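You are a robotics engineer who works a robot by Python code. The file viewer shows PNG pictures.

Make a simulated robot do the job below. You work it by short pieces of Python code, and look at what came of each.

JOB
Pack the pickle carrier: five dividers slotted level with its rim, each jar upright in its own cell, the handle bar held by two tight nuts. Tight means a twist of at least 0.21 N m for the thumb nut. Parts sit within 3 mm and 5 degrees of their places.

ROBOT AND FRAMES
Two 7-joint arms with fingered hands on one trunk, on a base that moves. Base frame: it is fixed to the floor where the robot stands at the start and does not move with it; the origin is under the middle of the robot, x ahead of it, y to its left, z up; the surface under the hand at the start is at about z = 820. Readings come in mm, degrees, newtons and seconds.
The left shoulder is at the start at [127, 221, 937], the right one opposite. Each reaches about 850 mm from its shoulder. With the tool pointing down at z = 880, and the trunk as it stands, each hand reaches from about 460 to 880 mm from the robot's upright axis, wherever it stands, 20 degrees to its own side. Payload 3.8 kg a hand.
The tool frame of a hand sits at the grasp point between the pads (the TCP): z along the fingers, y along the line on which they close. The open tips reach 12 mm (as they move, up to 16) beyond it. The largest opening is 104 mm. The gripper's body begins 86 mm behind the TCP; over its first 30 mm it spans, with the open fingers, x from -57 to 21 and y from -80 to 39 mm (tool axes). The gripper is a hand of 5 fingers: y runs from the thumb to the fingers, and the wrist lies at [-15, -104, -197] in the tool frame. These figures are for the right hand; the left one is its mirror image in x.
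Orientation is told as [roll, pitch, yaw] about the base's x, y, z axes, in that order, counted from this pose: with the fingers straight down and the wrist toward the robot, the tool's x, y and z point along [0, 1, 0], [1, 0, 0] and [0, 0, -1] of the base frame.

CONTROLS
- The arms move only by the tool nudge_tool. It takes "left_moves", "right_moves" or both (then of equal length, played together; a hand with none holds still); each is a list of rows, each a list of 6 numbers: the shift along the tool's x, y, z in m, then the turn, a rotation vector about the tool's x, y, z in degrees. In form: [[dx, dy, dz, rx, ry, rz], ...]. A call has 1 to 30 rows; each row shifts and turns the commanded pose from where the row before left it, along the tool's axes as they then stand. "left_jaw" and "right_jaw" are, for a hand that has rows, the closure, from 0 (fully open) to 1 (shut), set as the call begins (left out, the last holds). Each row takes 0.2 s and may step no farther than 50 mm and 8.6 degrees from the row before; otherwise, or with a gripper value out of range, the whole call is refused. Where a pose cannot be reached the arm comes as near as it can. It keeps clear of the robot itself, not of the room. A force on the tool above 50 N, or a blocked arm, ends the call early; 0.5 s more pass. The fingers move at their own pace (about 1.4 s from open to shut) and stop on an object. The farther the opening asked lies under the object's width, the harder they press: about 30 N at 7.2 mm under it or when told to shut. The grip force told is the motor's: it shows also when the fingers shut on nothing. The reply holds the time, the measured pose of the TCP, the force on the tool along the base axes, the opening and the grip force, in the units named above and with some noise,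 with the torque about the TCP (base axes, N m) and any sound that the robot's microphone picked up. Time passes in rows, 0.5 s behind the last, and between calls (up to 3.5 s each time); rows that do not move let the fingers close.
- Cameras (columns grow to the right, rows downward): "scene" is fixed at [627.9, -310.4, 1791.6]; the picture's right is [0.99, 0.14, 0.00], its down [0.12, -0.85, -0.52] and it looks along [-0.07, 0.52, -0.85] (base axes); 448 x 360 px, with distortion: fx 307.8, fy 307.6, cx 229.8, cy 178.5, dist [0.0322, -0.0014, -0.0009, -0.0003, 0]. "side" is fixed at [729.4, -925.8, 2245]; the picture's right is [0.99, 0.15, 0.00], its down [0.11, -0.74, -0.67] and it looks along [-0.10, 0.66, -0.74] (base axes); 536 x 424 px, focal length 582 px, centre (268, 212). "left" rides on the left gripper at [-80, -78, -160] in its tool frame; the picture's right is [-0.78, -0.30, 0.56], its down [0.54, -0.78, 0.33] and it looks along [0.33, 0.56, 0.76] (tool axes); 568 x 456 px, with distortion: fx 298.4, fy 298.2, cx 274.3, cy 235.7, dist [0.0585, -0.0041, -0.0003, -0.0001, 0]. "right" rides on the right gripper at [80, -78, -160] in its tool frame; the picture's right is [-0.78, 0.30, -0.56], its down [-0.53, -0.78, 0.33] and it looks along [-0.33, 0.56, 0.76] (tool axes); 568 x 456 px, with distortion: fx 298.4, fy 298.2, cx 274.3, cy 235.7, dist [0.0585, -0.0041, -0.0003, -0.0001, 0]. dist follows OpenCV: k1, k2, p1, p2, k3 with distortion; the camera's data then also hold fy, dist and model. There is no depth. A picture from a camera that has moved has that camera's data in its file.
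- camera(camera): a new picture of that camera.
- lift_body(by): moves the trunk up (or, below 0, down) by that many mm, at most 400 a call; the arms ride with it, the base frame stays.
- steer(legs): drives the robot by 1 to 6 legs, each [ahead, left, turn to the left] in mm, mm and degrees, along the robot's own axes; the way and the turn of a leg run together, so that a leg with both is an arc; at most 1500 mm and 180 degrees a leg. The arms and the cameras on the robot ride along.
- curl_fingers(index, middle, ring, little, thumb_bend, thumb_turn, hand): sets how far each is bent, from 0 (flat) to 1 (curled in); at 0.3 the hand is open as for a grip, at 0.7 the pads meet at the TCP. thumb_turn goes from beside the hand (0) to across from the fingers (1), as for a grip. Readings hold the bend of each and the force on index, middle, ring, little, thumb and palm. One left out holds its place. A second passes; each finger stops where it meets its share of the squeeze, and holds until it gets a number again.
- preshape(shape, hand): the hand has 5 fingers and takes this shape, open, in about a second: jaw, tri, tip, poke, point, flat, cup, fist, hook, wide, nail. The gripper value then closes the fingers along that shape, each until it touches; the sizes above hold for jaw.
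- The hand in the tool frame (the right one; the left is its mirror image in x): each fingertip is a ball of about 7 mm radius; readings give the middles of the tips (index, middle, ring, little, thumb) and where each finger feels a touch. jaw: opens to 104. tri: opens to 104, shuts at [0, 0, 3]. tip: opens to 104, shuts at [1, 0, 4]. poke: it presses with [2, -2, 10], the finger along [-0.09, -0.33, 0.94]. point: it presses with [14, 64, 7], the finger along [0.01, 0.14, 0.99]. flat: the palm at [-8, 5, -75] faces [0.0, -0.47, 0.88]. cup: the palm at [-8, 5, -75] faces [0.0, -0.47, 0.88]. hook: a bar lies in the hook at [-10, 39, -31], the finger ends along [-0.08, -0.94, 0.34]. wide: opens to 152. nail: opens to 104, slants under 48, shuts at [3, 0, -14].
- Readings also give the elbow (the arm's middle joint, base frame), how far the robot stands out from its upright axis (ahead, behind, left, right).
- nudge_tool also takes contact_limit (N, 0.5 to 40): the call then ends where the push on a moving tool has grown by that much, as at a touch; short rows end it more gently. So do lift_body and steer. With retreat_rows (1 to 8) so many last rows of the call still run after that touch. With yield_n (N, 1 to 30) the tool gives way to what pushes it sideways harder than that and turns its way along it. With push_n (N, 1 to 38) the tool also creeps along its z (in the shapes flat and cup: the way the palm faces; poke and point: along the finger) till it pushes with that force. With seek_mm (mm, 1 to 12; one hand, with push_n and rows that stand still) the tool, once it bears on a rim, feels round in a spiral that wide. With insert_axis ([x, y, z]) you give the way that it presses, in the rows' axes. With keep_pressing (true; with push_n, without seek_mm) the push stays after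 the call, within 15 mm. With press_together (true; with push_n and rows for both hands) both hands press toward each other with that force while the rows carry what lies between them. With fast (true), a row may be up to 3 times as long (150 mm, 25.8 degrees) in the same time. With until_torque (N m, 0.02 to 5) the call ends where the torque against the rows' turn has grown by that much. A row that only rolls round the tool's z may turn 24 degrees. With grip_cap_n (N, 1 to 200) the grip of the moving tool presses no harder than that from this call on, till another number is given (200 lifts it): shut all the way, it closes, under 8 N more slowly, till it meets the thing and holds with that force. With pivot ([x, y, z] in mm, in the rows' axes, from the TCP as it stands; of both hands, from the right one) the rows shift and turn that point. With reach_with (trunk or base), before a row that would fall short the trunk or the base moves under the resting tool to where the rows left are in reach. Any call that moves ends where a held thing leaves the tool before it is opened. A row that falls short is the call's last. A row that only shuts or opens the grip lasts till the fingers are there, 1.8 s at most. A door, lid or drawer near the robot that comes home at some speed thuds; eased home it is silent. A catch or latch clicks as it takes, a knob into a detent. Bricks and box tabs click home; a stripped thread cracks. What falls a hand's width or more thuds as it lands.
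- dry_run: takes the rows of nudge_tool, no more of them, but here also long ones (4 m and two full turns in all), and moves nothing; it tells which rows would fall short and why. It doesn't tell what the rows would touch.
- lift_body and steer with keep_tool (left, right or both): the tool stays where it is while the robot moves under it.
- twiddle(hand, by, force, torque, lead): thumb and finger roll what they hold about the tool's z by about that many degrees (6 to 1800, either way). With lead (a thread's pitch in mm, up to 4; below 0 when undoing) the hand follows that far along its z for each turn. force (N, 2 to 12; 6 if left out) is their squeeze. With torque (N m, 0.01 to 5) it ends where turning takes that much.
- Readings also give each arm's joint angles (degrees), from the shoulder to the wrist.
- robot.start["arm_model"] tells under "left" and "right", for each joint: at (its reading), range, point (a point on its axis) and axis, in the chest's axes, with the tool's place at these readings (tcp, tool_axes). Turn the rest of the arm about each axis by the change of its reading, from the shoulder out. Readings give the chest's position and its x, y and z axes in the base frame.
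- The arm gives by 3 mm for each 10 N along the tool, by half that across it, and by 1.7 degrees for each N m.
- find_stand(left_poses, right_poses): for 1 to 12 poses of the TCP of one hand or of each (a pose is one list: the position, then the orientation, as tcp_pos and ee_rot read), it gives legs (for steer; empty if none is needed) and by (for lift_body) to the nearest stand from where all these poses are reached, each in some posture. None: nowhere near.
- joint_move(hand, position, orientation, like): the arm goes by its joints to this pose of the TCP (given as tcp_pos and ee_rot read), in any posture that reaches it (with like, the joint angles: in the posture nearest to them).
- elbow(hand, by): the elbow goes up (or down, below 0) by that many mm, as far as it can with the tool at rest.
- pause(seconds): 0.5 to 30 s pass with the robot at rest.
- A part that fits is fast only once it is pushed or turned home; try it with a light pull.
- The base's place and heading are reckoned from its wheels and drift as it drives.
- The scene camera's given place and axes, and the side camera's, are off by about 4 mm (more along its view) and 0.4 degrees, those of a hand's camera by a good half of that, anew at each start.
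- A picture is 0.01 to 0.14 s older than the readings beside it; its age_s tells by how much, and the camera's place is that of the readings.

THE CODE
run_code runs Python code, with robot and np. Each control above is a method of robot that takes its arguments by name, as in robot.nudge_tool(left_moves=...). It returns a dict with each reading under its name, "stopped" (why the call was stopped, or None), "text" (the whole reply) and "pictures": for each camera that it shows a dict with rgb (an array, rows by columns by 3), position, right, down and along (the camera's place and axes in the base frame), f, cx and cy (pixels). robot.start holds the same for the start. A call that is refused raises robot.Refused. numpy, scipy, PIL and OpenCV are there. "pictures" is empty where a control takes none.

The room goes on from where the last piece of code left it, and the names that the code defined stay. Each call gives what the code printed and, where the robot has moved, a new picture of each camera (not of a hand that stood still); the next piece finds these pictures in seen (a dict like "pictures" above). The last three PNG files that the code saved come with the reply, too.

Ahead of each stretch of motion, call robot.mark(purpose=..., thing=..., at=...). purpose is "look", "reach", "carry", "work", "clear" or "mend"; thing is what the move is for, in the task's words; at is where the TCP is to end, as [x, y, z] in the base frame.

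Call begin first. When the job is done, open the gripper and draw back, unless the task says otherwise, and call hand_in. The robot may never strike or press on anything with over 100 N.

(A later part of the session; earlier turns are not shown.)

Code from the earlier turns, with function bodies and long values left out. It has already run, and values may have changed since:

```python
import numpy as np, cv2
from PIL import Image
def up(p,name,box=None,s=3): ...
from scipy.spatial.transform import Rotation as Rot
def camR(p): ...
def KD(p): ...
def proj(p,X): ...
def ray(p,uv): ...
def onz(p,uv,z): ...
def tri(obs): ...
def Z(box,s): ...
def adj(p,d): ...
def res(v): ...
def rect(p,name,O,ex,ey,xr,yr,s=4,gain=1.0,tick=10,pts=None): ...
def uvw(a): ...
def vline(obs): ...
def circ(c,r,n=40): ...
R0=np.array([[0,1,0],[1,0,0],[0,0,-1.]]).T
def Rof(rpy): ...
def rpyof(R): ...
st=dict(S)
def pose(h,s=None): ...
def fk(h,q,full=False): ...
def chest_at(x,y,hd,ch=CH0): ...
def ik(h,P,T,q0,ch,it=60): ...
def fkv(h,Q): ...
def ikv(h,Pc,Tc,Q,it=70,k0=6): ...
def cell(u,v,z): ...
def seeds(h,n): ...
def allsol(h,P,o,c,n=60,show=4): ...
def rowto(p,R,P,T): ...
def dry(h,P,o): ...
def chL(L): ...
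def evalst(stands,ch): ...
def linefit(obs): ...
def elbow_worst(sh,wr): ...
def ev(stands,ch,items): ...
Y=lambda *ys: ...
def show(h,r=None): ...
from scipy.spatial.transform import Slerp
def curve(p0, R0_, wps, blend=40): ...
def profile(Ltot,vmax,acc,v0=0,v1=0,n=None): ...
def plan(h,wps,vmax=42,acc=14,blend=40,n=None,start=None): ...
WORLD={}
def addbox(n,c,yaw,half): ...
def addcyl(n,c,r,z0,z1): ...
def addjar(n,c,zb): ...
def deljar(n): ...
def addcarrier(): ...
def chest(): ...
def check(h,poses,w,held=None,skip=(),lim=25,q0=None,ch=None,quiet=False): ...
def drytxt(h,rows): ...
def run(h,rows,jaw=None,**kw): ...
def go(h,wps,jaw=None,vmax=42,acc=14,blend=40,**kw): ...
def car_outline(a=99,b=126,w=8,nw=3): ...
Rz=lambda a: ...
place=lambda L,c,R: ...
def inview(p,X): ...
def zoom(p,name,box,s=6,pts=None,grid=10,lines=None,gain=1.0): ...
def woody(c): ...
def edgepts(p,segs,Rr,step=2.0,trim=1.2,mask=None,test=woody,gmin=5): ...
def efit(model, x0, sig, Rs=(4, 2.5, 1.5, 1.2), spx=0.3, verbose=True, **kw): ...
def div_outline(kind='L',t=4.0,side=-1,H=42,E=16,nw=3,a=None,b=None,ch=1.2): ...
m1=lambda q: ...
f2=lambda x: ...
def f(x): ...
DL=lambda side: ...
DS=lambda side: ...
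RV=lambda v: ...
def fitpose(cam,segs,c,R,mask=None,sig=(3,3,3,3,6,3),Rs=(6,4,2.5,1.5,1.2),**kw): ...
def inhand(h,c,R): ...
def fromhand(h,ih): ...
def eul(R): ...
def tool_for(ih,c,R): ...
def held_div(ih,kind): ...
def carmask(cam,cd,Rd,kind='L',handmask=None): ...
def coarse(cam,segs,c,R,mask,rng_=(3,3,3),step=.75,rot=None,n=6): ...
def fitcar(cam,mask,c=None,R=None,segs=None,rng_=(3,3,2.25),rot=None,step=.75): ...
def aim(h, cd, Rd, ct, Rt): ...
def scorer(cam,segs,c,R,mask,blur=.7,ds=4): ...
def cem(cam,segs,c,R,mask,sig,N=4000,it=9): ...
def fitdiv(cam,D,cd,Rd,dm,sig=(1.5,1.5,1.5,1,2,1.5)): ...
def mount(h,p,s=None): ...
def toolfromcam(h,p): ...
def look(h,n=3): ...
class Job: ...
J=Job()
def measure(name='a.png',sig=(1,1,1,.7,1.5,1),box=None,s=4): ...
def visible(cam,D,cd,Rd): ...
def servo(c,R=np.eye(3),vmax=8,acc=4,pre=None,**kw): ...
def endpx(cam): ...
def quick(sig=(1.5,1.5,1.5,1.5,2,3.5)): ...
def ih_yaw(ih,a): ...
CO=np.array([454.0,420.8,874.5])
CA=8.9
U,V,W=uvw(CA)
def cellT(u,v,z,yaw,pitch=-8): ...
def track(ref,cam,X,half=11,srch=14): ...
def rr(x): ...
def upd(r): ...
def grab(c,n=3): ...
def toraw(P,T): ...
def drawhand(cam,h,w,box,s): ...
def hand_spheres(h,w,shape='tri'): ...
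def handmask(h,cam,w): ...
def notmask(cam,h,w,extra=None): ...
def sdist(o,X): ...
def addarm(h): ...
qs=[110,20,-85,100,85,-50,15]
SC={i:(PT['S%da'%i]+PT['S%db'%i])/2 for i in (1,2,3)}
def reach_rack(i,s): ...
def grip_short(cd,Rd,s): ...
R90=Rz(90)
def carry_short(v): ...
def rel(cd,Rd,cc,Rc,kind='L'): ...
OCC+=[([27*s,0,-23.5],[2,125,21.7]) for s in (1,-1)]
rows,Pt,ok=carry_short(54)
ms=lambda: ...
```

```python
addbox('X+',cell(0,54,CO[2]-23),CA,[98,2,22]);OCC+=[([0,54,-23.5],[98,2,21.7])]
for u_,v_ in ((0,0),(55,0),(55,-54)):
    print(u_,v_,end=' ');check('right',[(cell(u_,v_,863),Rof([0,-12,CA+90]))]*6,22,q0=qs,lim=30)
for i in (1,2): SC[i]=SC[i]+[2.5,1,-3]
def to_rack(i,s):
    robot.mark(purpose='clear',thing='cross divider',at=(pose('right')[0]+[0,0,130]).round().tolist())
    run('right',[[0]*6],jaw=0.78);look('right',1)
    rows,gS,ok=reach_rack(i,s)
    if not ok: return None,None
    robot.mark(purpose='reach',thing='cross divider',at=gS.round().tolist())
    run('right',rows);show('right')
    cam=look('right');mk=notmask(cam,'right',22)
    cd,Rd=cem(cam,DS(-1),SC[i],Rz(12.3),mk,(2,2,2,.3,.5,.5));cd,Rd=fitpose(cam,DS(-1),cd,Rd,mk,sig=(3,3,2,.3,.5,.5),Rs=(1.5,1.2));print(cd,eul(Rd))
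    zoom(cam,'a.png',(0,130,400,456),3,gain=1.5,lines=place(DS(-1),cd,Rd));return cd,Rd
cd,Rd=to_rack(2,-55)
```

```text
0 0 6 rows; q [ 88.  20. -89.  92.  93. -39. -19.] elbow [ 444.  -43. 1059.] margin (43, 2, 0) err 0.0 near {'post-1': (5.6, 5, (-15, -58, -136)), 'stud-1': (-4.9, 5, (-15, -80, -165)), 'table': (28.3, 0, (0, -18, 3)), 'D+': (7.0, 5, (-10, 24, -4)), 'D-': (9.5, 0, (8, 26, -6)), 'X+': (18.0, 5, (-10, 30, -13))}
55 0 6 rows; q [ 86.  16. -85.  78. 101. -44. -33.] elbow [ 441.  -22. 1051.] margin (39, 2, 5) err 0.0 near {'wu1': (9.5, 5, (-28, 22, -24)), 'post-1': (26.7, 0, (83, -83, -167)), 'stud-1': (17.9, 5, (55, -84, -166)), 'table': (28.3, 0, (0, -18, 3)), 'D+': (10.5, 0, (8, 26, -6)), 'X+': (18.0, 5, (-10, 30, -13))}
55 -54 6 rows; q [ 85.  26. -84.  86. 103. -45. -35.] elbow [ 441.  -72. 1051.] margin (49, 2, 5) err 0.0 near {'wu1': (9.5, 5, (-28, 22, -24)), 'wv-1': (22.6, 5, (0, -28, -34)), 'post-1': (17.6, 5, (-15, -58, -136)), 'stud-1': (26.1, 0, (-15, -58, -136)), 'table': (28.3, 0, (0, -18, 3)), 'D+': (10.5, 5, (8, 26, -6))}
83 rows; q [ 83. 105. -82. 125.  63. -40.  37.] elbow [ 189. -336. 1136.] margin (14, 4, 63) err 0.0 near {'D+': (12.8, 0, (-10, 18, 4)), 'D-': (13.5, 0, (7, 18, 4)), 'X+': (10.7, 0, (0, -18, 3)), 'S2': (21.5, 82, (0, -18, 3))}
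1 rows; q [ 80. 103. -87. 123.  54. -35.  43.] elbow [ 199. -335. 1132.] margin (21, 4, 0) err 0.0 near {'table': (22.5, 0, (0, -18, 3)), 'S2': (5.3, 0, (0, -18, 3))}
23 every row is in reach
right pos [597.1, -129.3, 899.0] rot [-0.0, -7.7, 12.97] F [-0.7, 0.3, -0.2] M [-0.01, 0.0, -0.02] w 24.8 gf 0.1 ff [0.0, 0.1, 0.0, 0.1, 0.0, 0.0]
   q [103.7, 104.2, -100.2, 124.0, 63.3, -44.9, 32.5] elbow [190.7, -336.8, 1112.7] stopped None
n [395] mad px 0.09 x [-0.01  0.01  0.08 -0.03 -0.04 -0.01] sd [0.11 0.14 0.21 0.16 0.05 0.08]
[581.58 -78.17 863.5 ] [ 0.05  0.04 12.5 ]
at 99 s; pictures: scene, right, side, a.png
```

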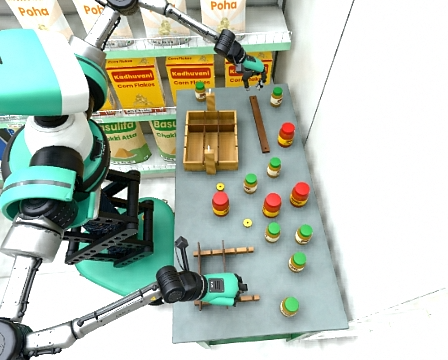

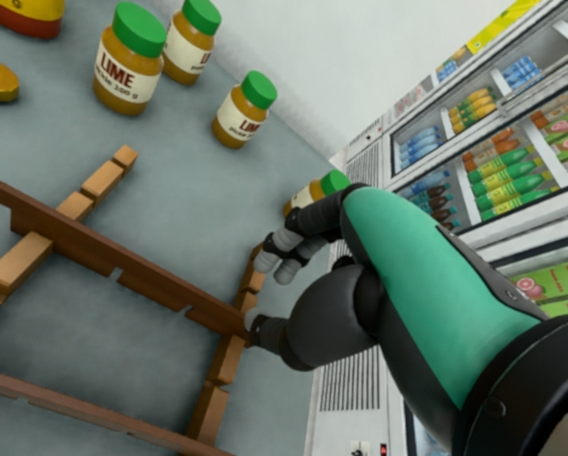

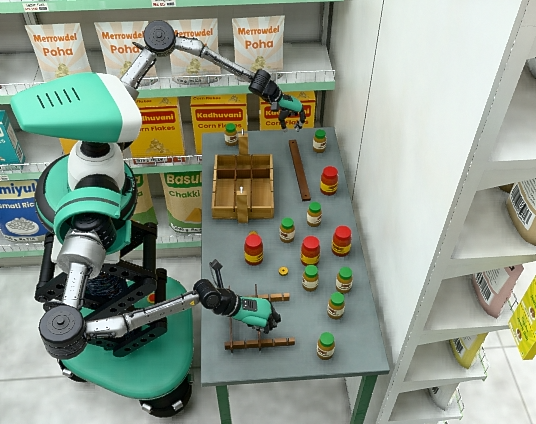

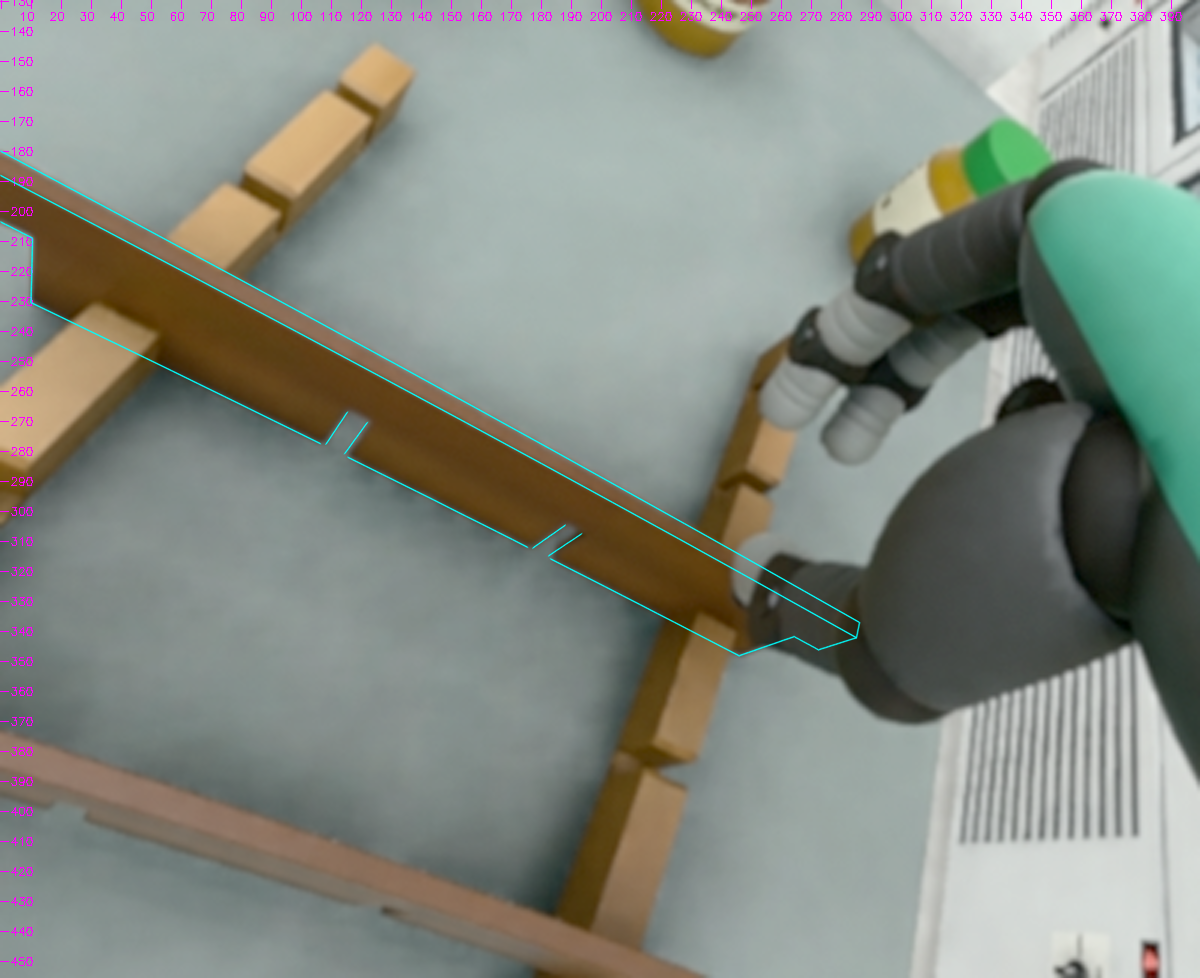

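```python
def grip_short(cd,Rd,s):
    gS=cd+Rd@[-1.7,s,-9];Tq=Rz(eul(Rd)[2])@Rof([0,-9,0])
    r=go('right',[(gS,Tq)],vmax=16,acc=8);show('right')
    run('right',[[0]*6],jaw=1.0);upd(robot.curl_fingers(ring=1.0,hand='right'));show('right')
    cam=look('right');mk=notmask(cam,'right',2)
    cd,Rd=cem(cam,DS(-1),cd,Rd,mk,(1.5,1.5,1.5,1,2,1));cd,Rd=fitpose(cam,DS(-1),cd,Rd,mk,sig=(2,2,2,2,2,2),Rs=(1.5,1.2));print(cd,eul(Rd))
    zoom(cam,'b.png',(0,100,320,400),3,gain=1.5,lines=place(DS(-1),cd,Rd))
    J.kind='S';J.ih=inhand('right',cd,Rd);print(J.ih[0],eul(R0@J.ih[1]))
grip_short(cd,Rd,-52);WORLD.pop('S2')
rows,Pt,ok=carry_short(0)
if ok and st['right_grip_force']>20:
    robot.mark(purpose='carry',thing='cross divider',at=Pt.round().tolist())
    run('right',rows);show('right');measure(sig=(1.5,1.5,1.5,1.5,3,3),box=(0,90,400,456),s=3)
```

```text
right pos [588.7, -127.6, 854.7] rot [-0.1, -8.8, 12.37] F [0.7, 0.0, 1.2] M [0.01, -0.02, 0.0] w 24.8 gf 0.0 ff [0.0, 0.1, 0.0, 0.0, 0.0, 0.1]
   q [99.7, 104.4, -105.4, 124.7, 52.4, -37.5, 40.6] elbow [185.5, -336.6, 1110.6] stopped None
right pos [590.3, -127.6, 855.2] rot [0.0, -8.8, 12.37] F [1.9, 0.5, -0.2] M [-0.01, -0.03, 0.03] w 0.0 gf 26.9 ff [13.6, 14.9, 0.0, 0.1, 26.7, 0.1]
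   q [99.7, 104.3, -105.4, 124.7, 52.5, -37.5, 40.5] elbow [185.5, -336.6, 1110.6] stopped None
n [419] mad px 0.09 x [-0.01  0.21 -0.09 -0.27  0.08 -0.16] sd [0.1  0.1  0.14 0.12 0.05 0.08]
[580.49 -77.56 864.03] [-0.07 -0.93 12.31]
[51.33  2.45 -9.32] [-0.03  7.82 -0.18]
75 rows; q [ 89.  14. -80.  78.  97. -54. -26.] elbow [ 445.  -11. 1072.] margin (15, 4, 22) err 0.0 near {'stud-1': (22.5, 50, (46, -3, 31)), 'wu1': (7.5, 74, (-37, -3, 31)), 'wu-1': (7.5, 74, (139, -2, 31)), 'D+': (7.0, 74, (24, -3, 31)), 'D-': (8.0, 74, (77, -3, 31))}
1 rows; q [ 85.  13. -82.  77.  95. -50. -29.] elbow [ 439.  -10. 1047.] margin (36, 2, 0) err 0.0 near {'wu1': (9.3, 0, (-28, 22, -24)), 'D+': (6.2, 0, (8, 29, -13)), 'X+': (13.8, 0, (-10, 36, -21))}
24 every row is in reach [504.55 429.53 861.66] [ 0.   -7.82 99.08]
right pos [503.7, 429.7, 916.7] rot [-0.2, -7.6, 98.97] F [-0.4, 0.1, 0.4] M [0.04, -0.02, 0.01] w 0.0 gf 27.2 ff [13.5, 14.0, 0.1, 0.0, 27.5, 0.0]
   q [95.3, 14.4, -87.2, 78.7, 103.3, -49.3, -26.6] elbow [447.5, -13.4, 1097.6] stopped None
n [423] mad px 0.11 x [ 0.05  0.71  0.1  -0.72  0.21 -0.46] sd [0.1  0.12 0.13 0.12 0.05 0.09]
  slip [0.11 1.71 1.94] [-2.11  1.33 -1.85]
n [360] mad px 0.09 x [ 0.13 -0.23  0.03  0.29  0.14 -0.07] sd [0.04 0.07 0.05 0.03 0.04 0.02]
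  carrier [453.02 421.22 873.05] [0.32 0.25 8.94]
divider in carrier: c [ 0.88  3.86 50.05] rot [-2.68  1.8  -2.15] ears [96.45 -0.1  38.31] [-93.22   6.74  29.44]
at 109 s; pictures: scene, right, side, b.png, a.png
```

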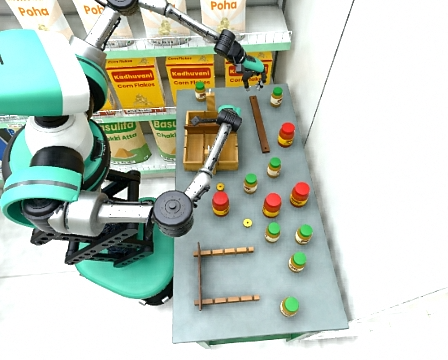

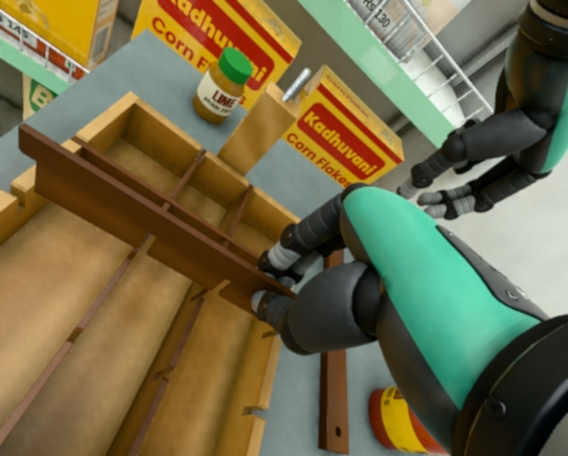

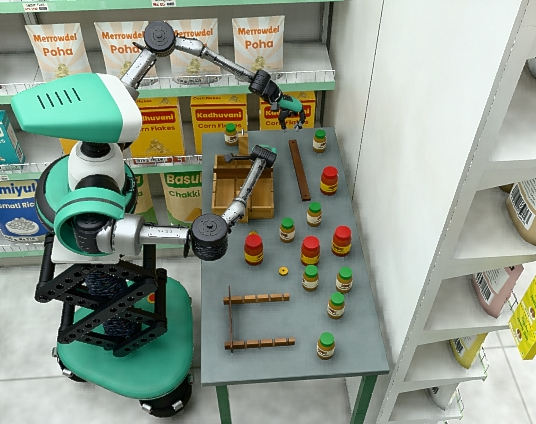

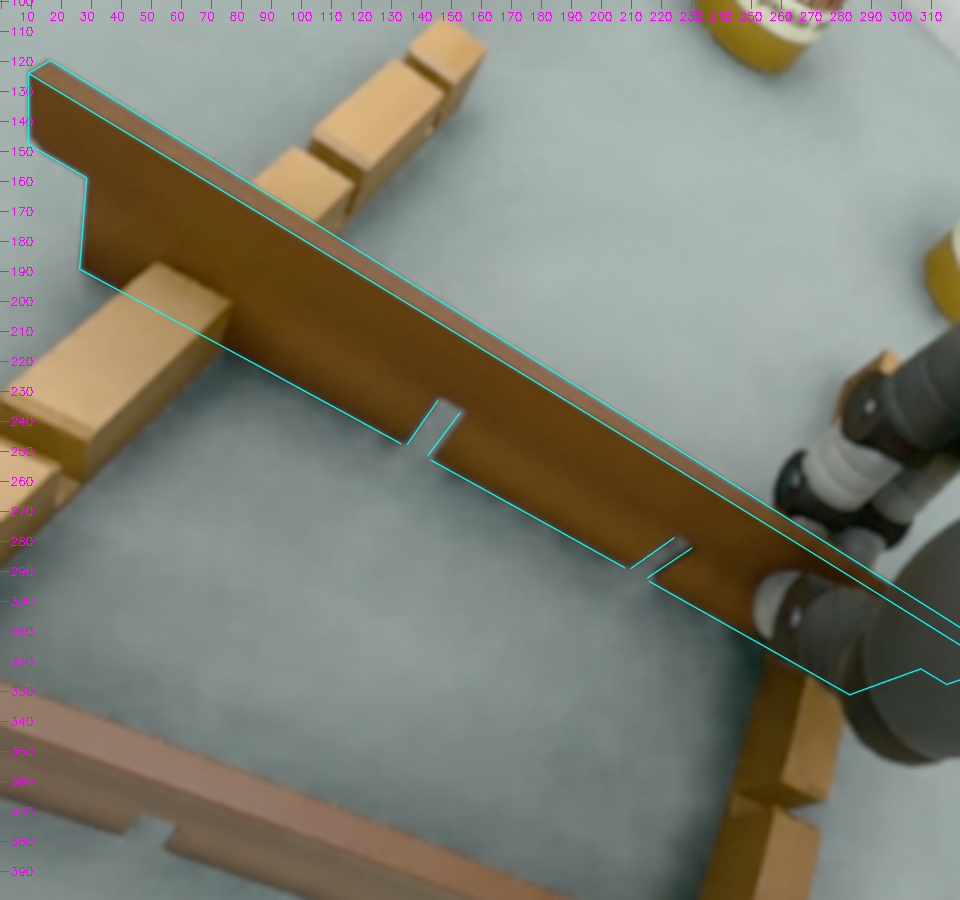

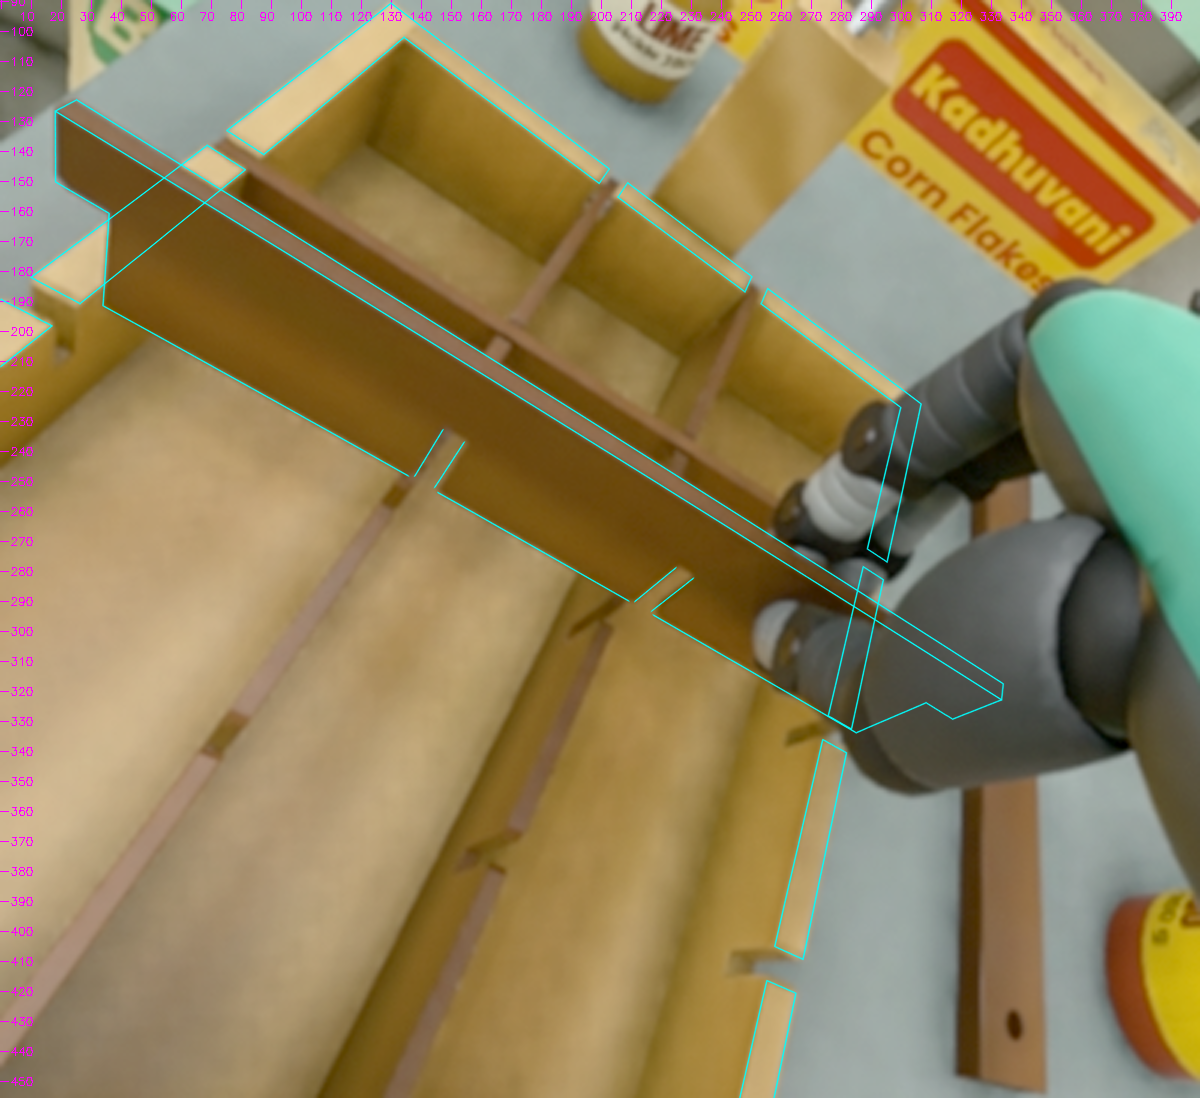

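```python
ms=lambda:measure(sig=(1,1,1,1.5,2,1.5),box=(0,90,360,400),s=3)
def seat1(v):
    servo([0,v,45.5],R90);ms()
    if abs(J.c[0])<1.3 and abs(J.c[1]-v)<1.5:
        servo([0,v,23],R90,pre=[0,v,44],vmax=5,acc=3,contact_limit=3);ms()
seat1(0)
```

```text
right pos [504.8, 428.8, 908.5] rot [2.4, -9.7, 100.57] F [0.4, 0.5, -0.4] M [0.01, -0.03, 0.01] w 0.0 gf 27.3 ff [13.5, 14.0, 0.0, 0.0, 27.5, 0.1]
   q [92.8, 14.5, -85.9, 76.3, 108.0, -49.9, -32.5] elbow [446.5, -11.9, 1086.7] stopped None
n [426] mad px 0.09 x [-0.36  0.36  0.49 -0.6  -0.09 -0.36] sd [0.15 0.15 0.2  0.14 0.06 0.1 ]
  slip [-0.44 -0.4  -0.75] [ 0.1  -0.14  0.11]
n [351] mad px 0.10 x [-0.29 -0.34  0.28 -0.12  0.01  0.01] sd [0.04 0.07 0.04 0.03 0.04 0.02]
  carrier [452.79 420.84 873.33] [0.2  0.26 8.95]
divider in carrier: c [ 1.1  -0.04 45.24] rot [ 0.14 -0.33 -0.15] ears [96.06 -0.18 28.82] [-93.94   0.3   29.27]
right pos [503.4, 428.6, 886.4] rot [2.4, -9.2, 100.87] F [0.7, -0.1, -0.3] M [0.0, 0.0, 0.01] w 0.0 gf 27.5 ff [13.5, 14.1, 0.0, 0.0, 27.6, 0.1]
   q [90.7, 13.9, -86.3, 75.2, 107.1, -49.3, -34.2] elbow [442.9, -10.0, 1071.8] stopped None
n [388] mad px 0.09 x [-0.75 -0.52  0.98 -0.06 -0.27 -0.04] sd [0.14 0.17 0.18 0.19 0.06 0.13]
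  slip [ 0.3  -0.03 -0.07] [-0.36  0.02 -0.27]
n [371] mad px 0.11 x [ 0.51  0.14  0.37 -0.16  0.08  0.19] sd [0.04 0.09 0.04 0.03 0.04 0.02]
  carrier [451.98 422.88 873.71] [0.04 0.34 9.14]
divider in carrier: c [ 0.04 -1.55 23.86] rot [-0.19 -0.02 -0.07] ears [95.09 -1.66  7.98] [-94.91  -1.43   7.34]
at 112 s; pictures: scene, right, side, a.png
```

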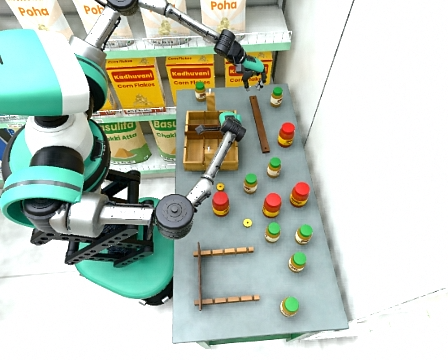

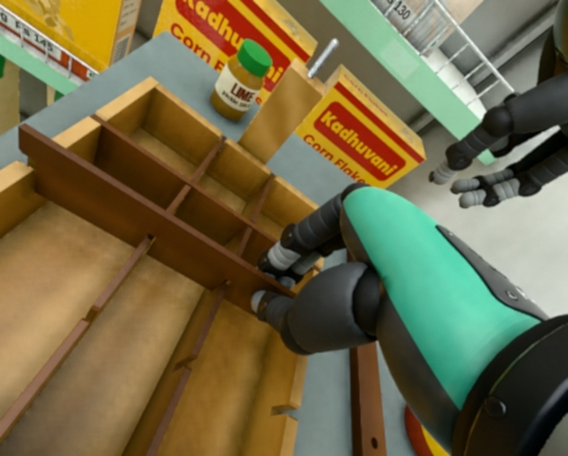

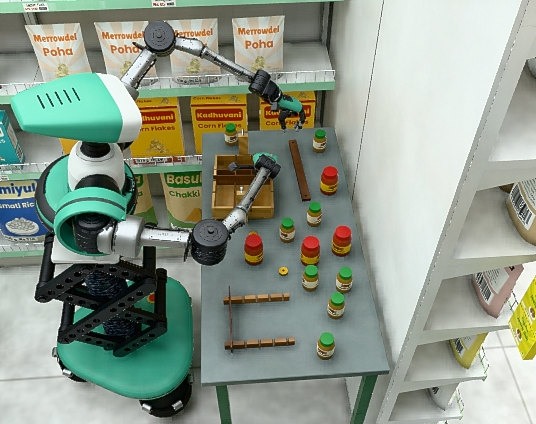

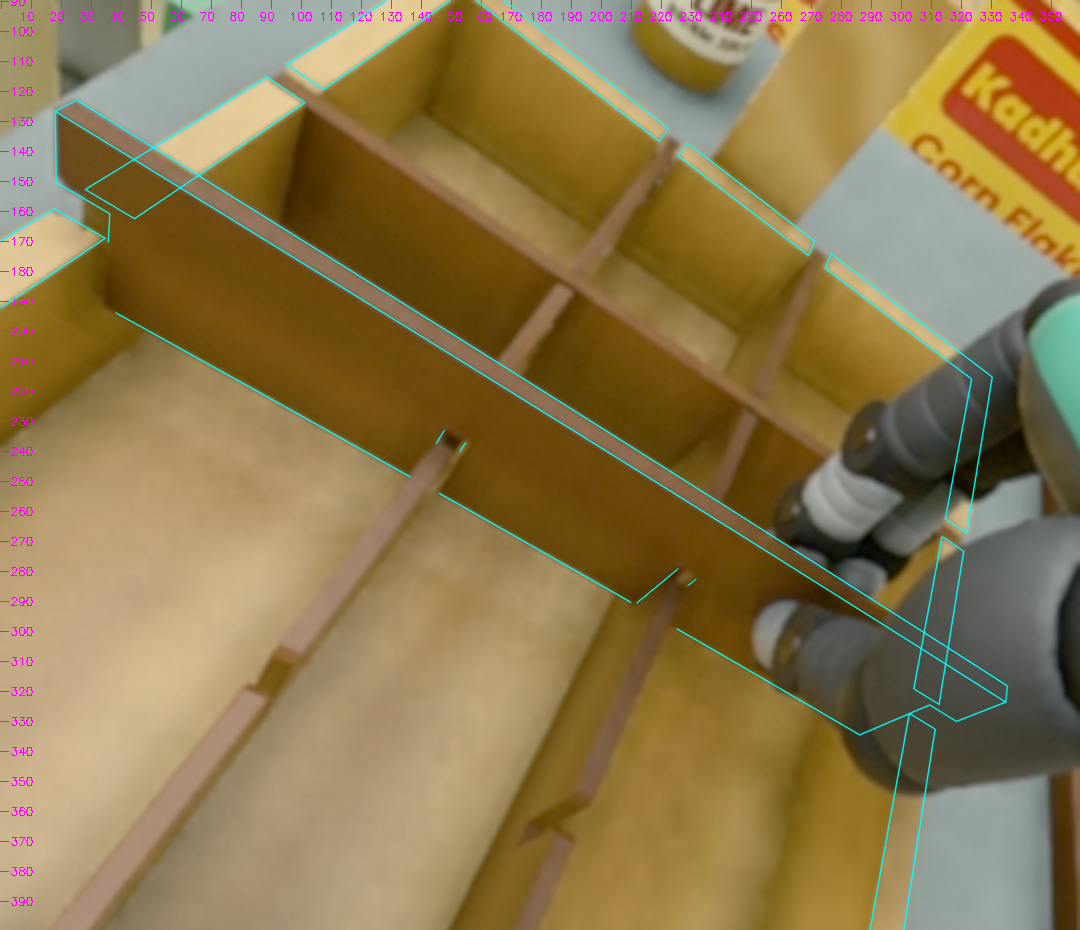

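```python
robot.mark(purpose='work',thing='cross divider',at=Pt.round().tolist())
r=servo([0,0,9],R90,pre=[0,0,22],vmax=3,acc=2,contact_limit=4);ms()
```

```text
right pos [502.7, 429.1, 871.3] rot [2.4, -9.2, 100.87] F [-1.4, -0.1, 0.0] M [-0.01, -0.05, -0.03] w 0.0 gf 27.6 ff [13.6, 14.1, 0.1, 0.0, 27.5, 0.0]
   q [89.0, 13.4, -86.6, 74.4, 106.3, -48.4, -35.1] elbow [441.5, -7.1, 1065.5] stopped None
n [351] mad px 0.08 x [-0.36 -0.43  0.44  0.28 -0.23  0.18] sd [0.14 0.16 0.19 0.18 0.06 0.13]
  slip [-0.97 -0.79 -1.34] [ 0.5  -0.4   0.31]
n [388] mad px 0.10 x [ 0.02  0.35  0.24 -0.02  0.    0.02] sd [0.04 0.06 0.03 0.02 0.04 0.02]
  carrier [452.25 421.25 872.95] [0.02 0.34 9.16]
divider in carrier: c [ 0.71 -0.64  9.47] rot [ 0.29 -0.38  0.25] ears [95.63 -0.11 -7.21] [-94.37  -0.95  -6.25]
at 114 s; pictures: scene, right, side, a.png
```

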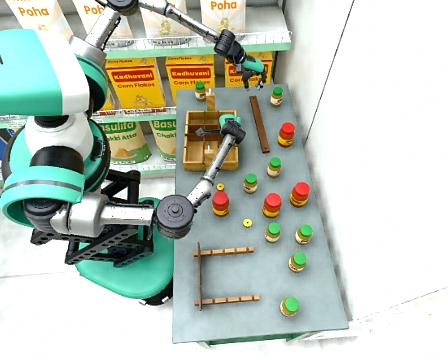

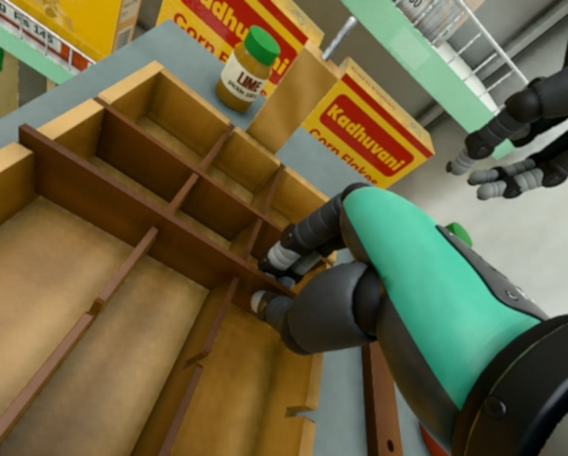

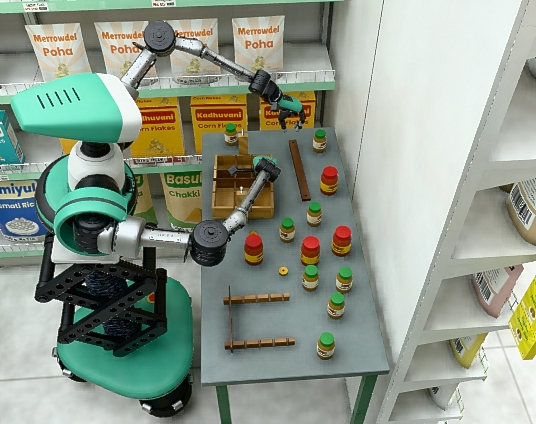

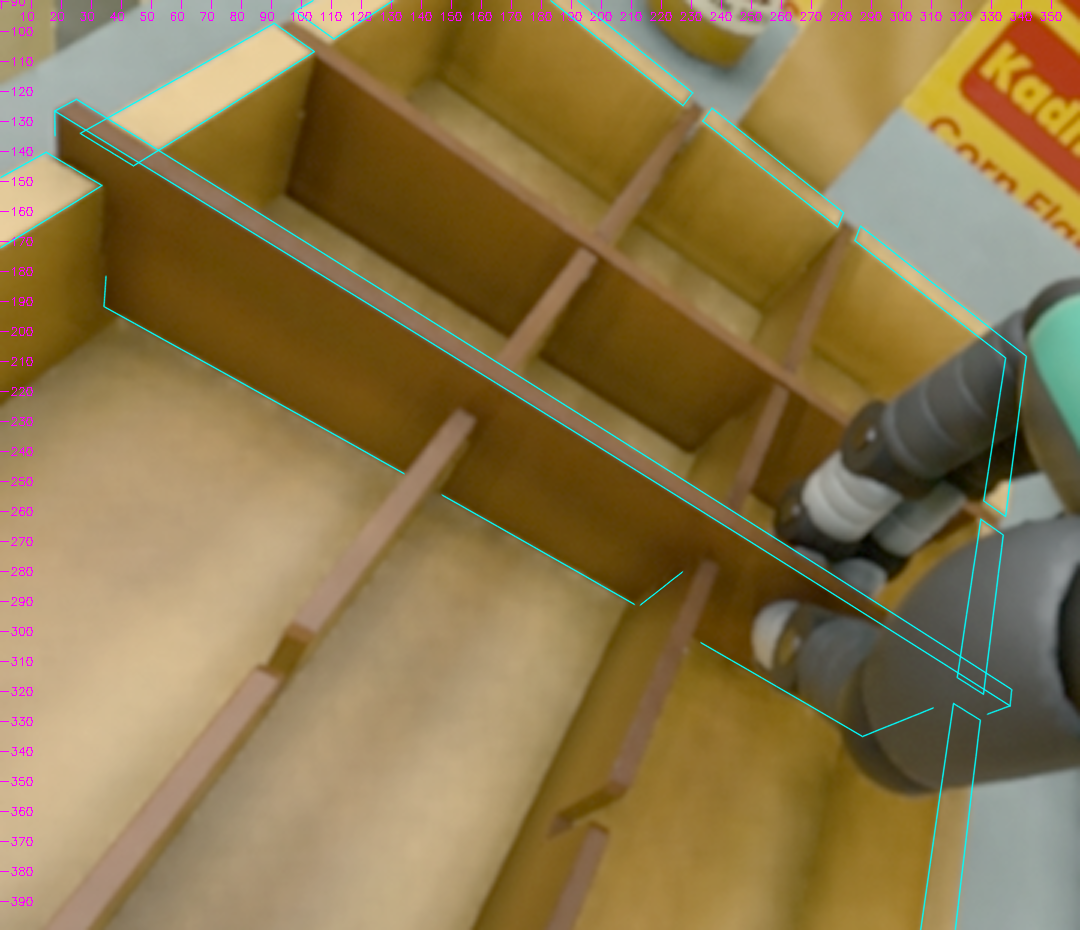

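```python
r=servo([0.3,-.2,-2],R90,vmax=4,acc=3,contact_limit=6);ms()
Image.open('a.png').save('c.png')
if J.c[2]<0.3:
    addbox('X0',cell(0,0,CO[2]-23),CA,[98,2,22]);OCC+=[([0,0,-23.5],[98,2,21.7])]
    cd,Rd=to_rack(1,-52)
```

```text
right pos [501.8, 430.5, 861.6] rot [2.2, -9.0, 100.77] F [1.0, -1.4, 3.2] M [-0.04, -0.04, -0.01] w 0.0 gf 29.1 ff [13.7, 14.2, 0.0, 0.1, 29.4, 0.0]
   q [88.2, 13.2, -87.0, 74.3, 105.3, -47.5, -35.0] elbow [440.8, -7.7, 1060.2] stopped None
n [341] mad px 0.07 x [ 0.5   0.05 -0.7   0.37  0.08  0.14] sd [0.28 0.13 0.37 0.18 0.08 0.13]
  slip [1.3  1.61 2.92] [-0.18  0.8  -0.07]
n [403] mad px 0.11 x [-0.13 -0.11  0.    0.04 -0.03 -0.  ] sd [0.04 0.06 0.03 0.02 0.04 0.02]
  carrier [452.97 422.26 872.95] [0.05 0.31 9.16]
divider in carrier: c [-1.37  2.04 -3.27] rot [-0.16  0.59 -0.14] ears [ 93.67   1.64 -19.2 ] [-96.33   2.1  -19.73]
78 rows; q [ 87. 121. -89. 138.  63. -37.  33.] elbow [ 108. -331. 1148.] margin (4, 4, 63) err 0.0 near {'D+': (10.1, 0, (7, 18, 4)), 'X0': (8.0, 0, (0, -18, 3)), 'S1': (21.5, 77, (0, -18, 3))}
1 rows; q [ 86. 118. -97. 136.  52. -32.  41.] elbow [ 121. -334. 1144.] margin (8, 4, 0) err 0.0 near {'table': (22.5, 0, (0, -18, 3)), 'S1': (5.3, 0, (0, -18, 3))}
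22 every row is in reach
right pos [519.9, -144.2, 900.3] rot [0.1, -8.1, 12.27] F [-0.2, -0.9, -0.4] M [0.01, 0.03, 0.03] w 24.1 gf 0.2 ff [0.0, 0.1, 0.0, 0.0, 0.0, 0.0]
   q [106.6, 122.1, -103.1, 138.0, 63.2, -45.7, 27.2] elbow [96.9, -333.1, 1097.8] stopped None
n [399] mad px 0.10 x [-0.29 -0.16  0.44 -0.02  0.01 -0.05] sd [0.14 0.16 0.26 0.19 0.06 0.09]
[505.45 -92.38 864.55] [-0.02  0.05 12.27]
at 121 s; pictures: scene, right, side, c.png, a.png
```

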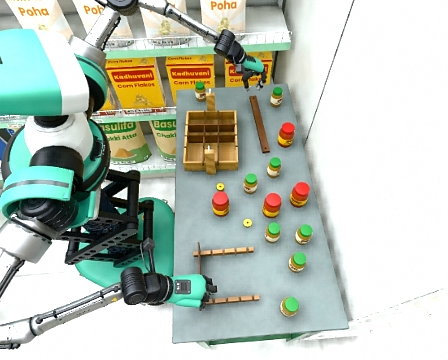

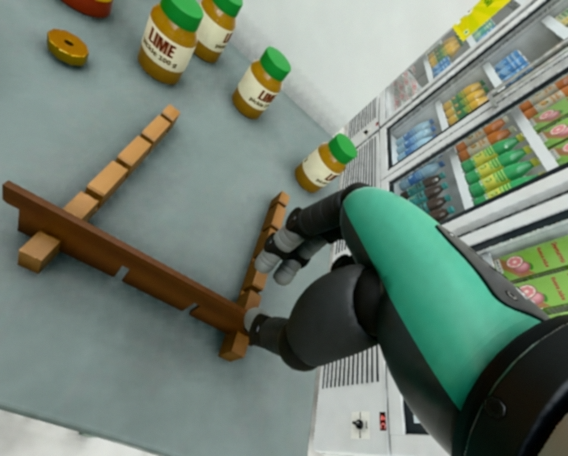

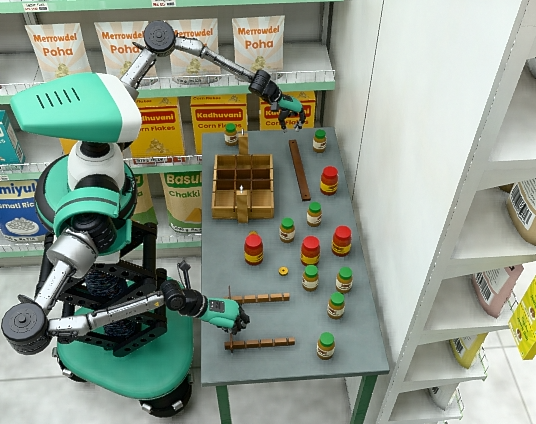

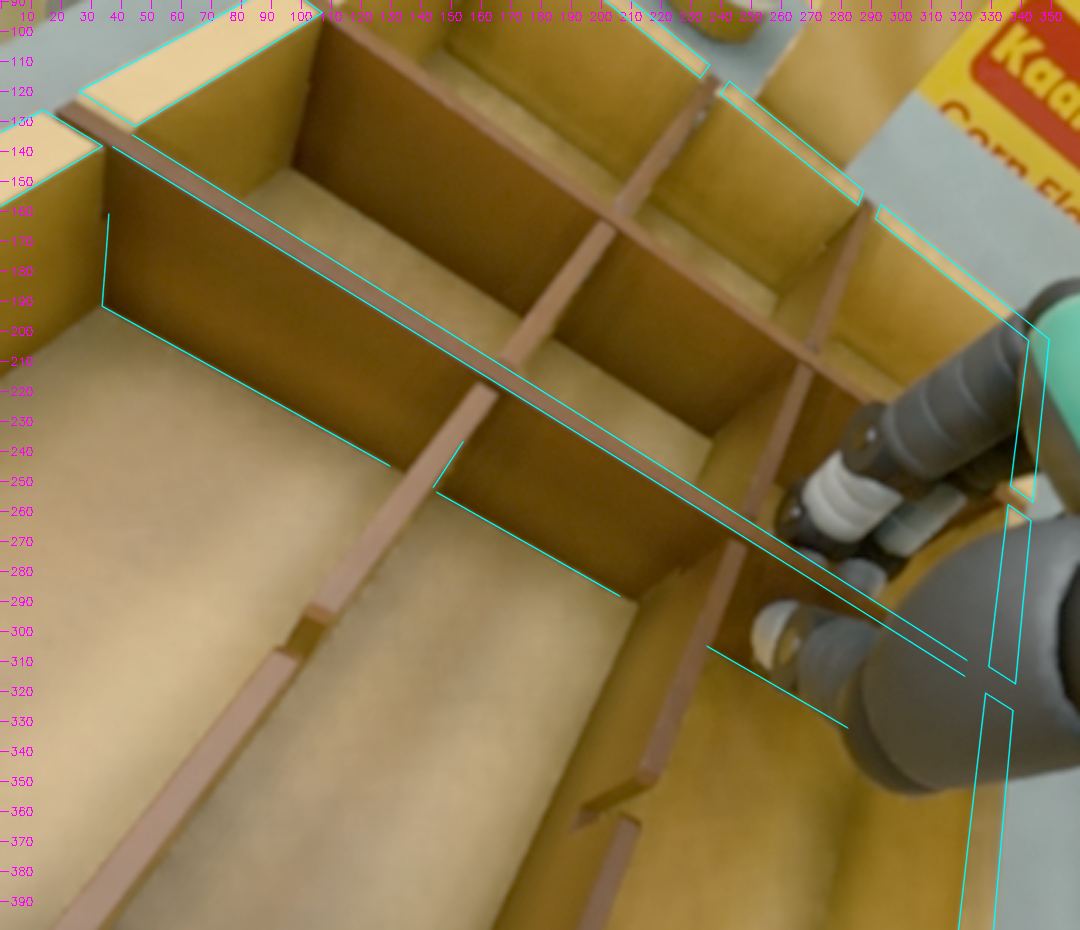

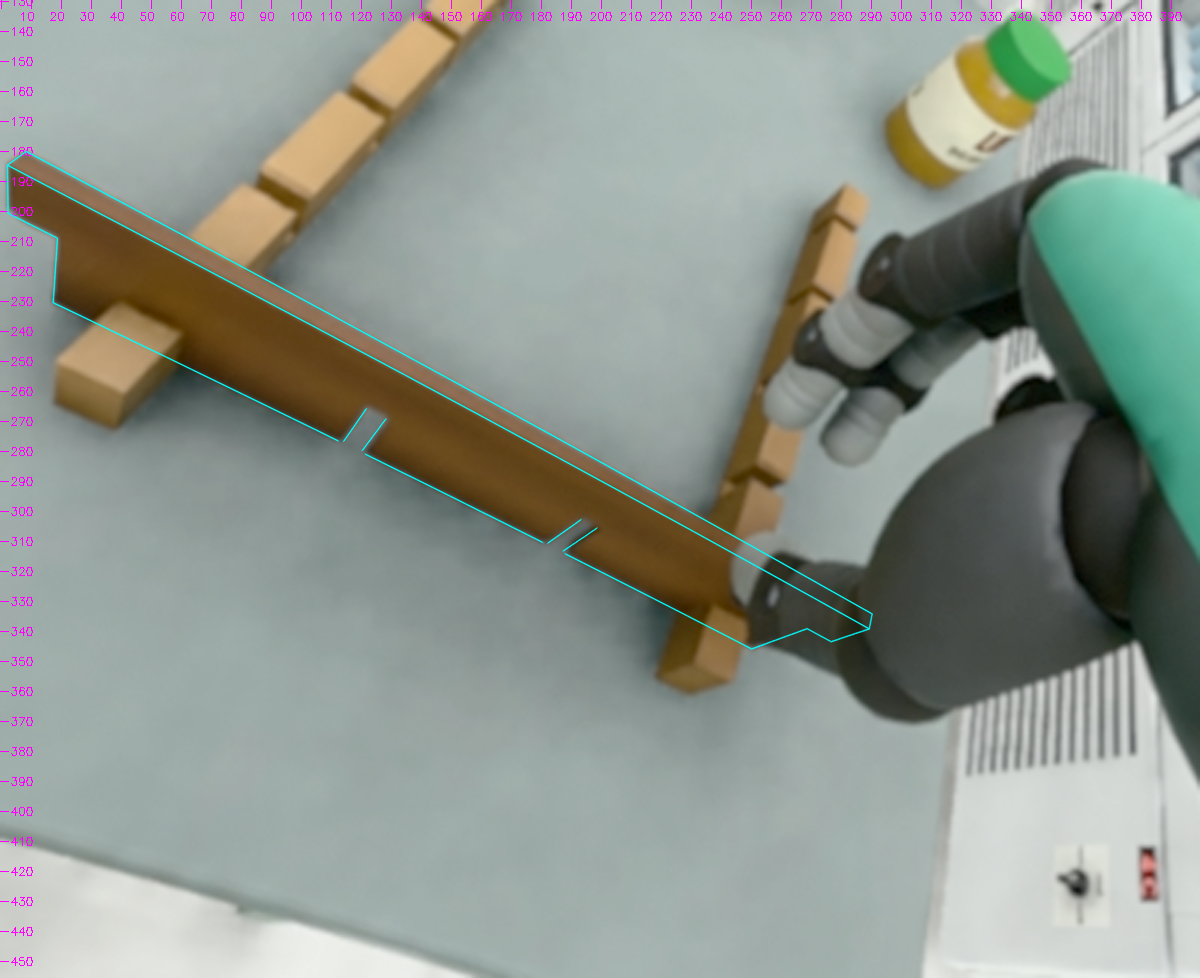

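```python
grip_short(cd,Rd,-52);WORLD.pop('S1')
def carry_last(v=-54):
    Pt,Tt=tool_for(J.ih,J.cc+J.Rc@[0,v,-1.8],Rz(CA+90));p,T=pose('right');Ph=Pt+[0,0,43.3+11]
    sl=Slerp([0,1],Rot.from_matrix([T,Tt]))
    wps=[(p+[0,0,60],T,35),(p+[55,110,165],sl(.22).as_matrix(),70),(cell(90,-170,1058),sl(.9).as_matrix(),60),(np.array([Ph[0],Ph[1],1052]),Tt,40),(Ph,Tt)]
    rows,ps=plan('right',wps,vmax=42,acc=8);dense=plan('right',wps,vmax=10,acc=10)[1]
    b,q=check('right',dense[3:],2,held_div(J.ih,'S'));check('right',[(Pt,Tt)],22,q0=q);d=drytxt('right',rows);print(len(rows),d,Pt,rpyof(Tt))
    return rows,Pt,d.startswith('every') and min([v[0] for v in b.values()]+[99])>6
rows,Pt,ok=carry_last()
if ok and st['right_grip_force']>20:
    robot.mark(purpose='carry',thing='cross divider',at=Pt.round().tolist())
    run('right',rows);show('right');measure(sig=(1.5,1.5,1.5,1.5,3,3),box=(0,90,400,456),s=3)
```

```text
right pos [516.4, -144.6, 855.9] rot [-0.0, -8.7, 12.27] F [-0.2, -0.5, -0.7] M [-0.04, -0.01, 0.02] w 24.1 gf 0.0 ff [0.0, 0.1, 0.0, 0.1, 0.1, 0.0]
   q [106.7, 121.8, -113.6, 136.4, 52.3, -38.7, 31.4] elbow [99.9, -328.6, 1091.6] stopped None
right pos [516.9, -144.5, 855.9] rot [-0.0, -8.7, 12.27] F [1.7, 0.2, -0.1] M [0.0, -0.04, 0.03] w 0.5 gf 28.1 ff [14.3, 14.0, 0.0, 0.0, 26.7, 0.1]
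   q [106.8, 121.7, -113.6, 136.3, 52.3, -38.7, 31.4] elbow [99.3, -332.7, 1093.3] stopped None
n [432] mad px 0.08 x [ 0.04  0.27 -0.08 -0.39  0.05 -0.21] sd [0.09 0.11 0.12 0.12 0.05 0.08]
[504.16 -93.67 865.68] [-0.03 -1.39 12.21]
[ 51.32   1.2  -10.37] [ 0.01  7.36 -0.07]
77 rows; q [ 88.  23. -79.  87.  98. -55. -27.] elbow [ 445.  -60. 1073.] margin (5, 4, 0) err 0.0 near {'D+': (7.9, 76, (24, -4, 30)), 'wu1': (8.5, 76, (-37, -4, 30)), 'wu-1': (8.2, 76, (139, -3, 30)), 'D-': (8.9, 76, (77, -4, 30))}
1 rows; q [ 83.  23. -82.  85.  96. -50. -31.] elbow [ 439.  -59. 1048.] margin (46, 2, 0) err 0.0 near {'wu1': (8.8, 0, (-28, 22, -24)), 'post-1': (15.4, 0, (-15, -58, -136)), 'stud-1': (21.0, 0, (35, -78, -160)), 'D+': (5.4, 0, (8, 29, -13)), 'X0': (12.1, 0, (-10, 36, -21))}
24 every row is in reach [512.23 377.09 860.67] [-0.02 -7.36 98.97]
right pos [509.7, 376.9, 913.5] rot [-0.6, -7.5, 99.27] F [0.0, -0.2, -0.5] M [-0.01, 0.03, 0.01] w 0.4 gf 27.5 ff [13.7, 13.9, 0.1, 0.1, 27.6, 0.1]
   q [97.7, 24.5, -91.1, 87.8, 107.4, -47.0, -28.9] elbow [448.2, -63.0, 1107.9] stopped None
n [439] mad px 0.09 x [-0.51  0.13  0.74 -0.43  0.06 -0.3 ] sd [0.11 0.12 0.17 0.13 0.05 0.08]
  slip [-0.47 -0.24  0.2 ] [-0.52 -0.42 -0.16]
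n [552] mad px 0.13 x [-0.48  0.01  0.07  0.07 -0.05 -0.22] sd [0.03 0.02 0.03 0.02 0.04 0.01]
  carrier [453.64 421.37 873.01] [0.12 0.26 8.94]
divider in carrier: c [ -0.75 -53.8   49.65] rot [-1.28 -0.34 -0.25] ears [ 94.58 -54.14  35.57] [-95.37 -53.28  31.34]
at 131 s; pictures: scene, right, side, b.png, a.png
```

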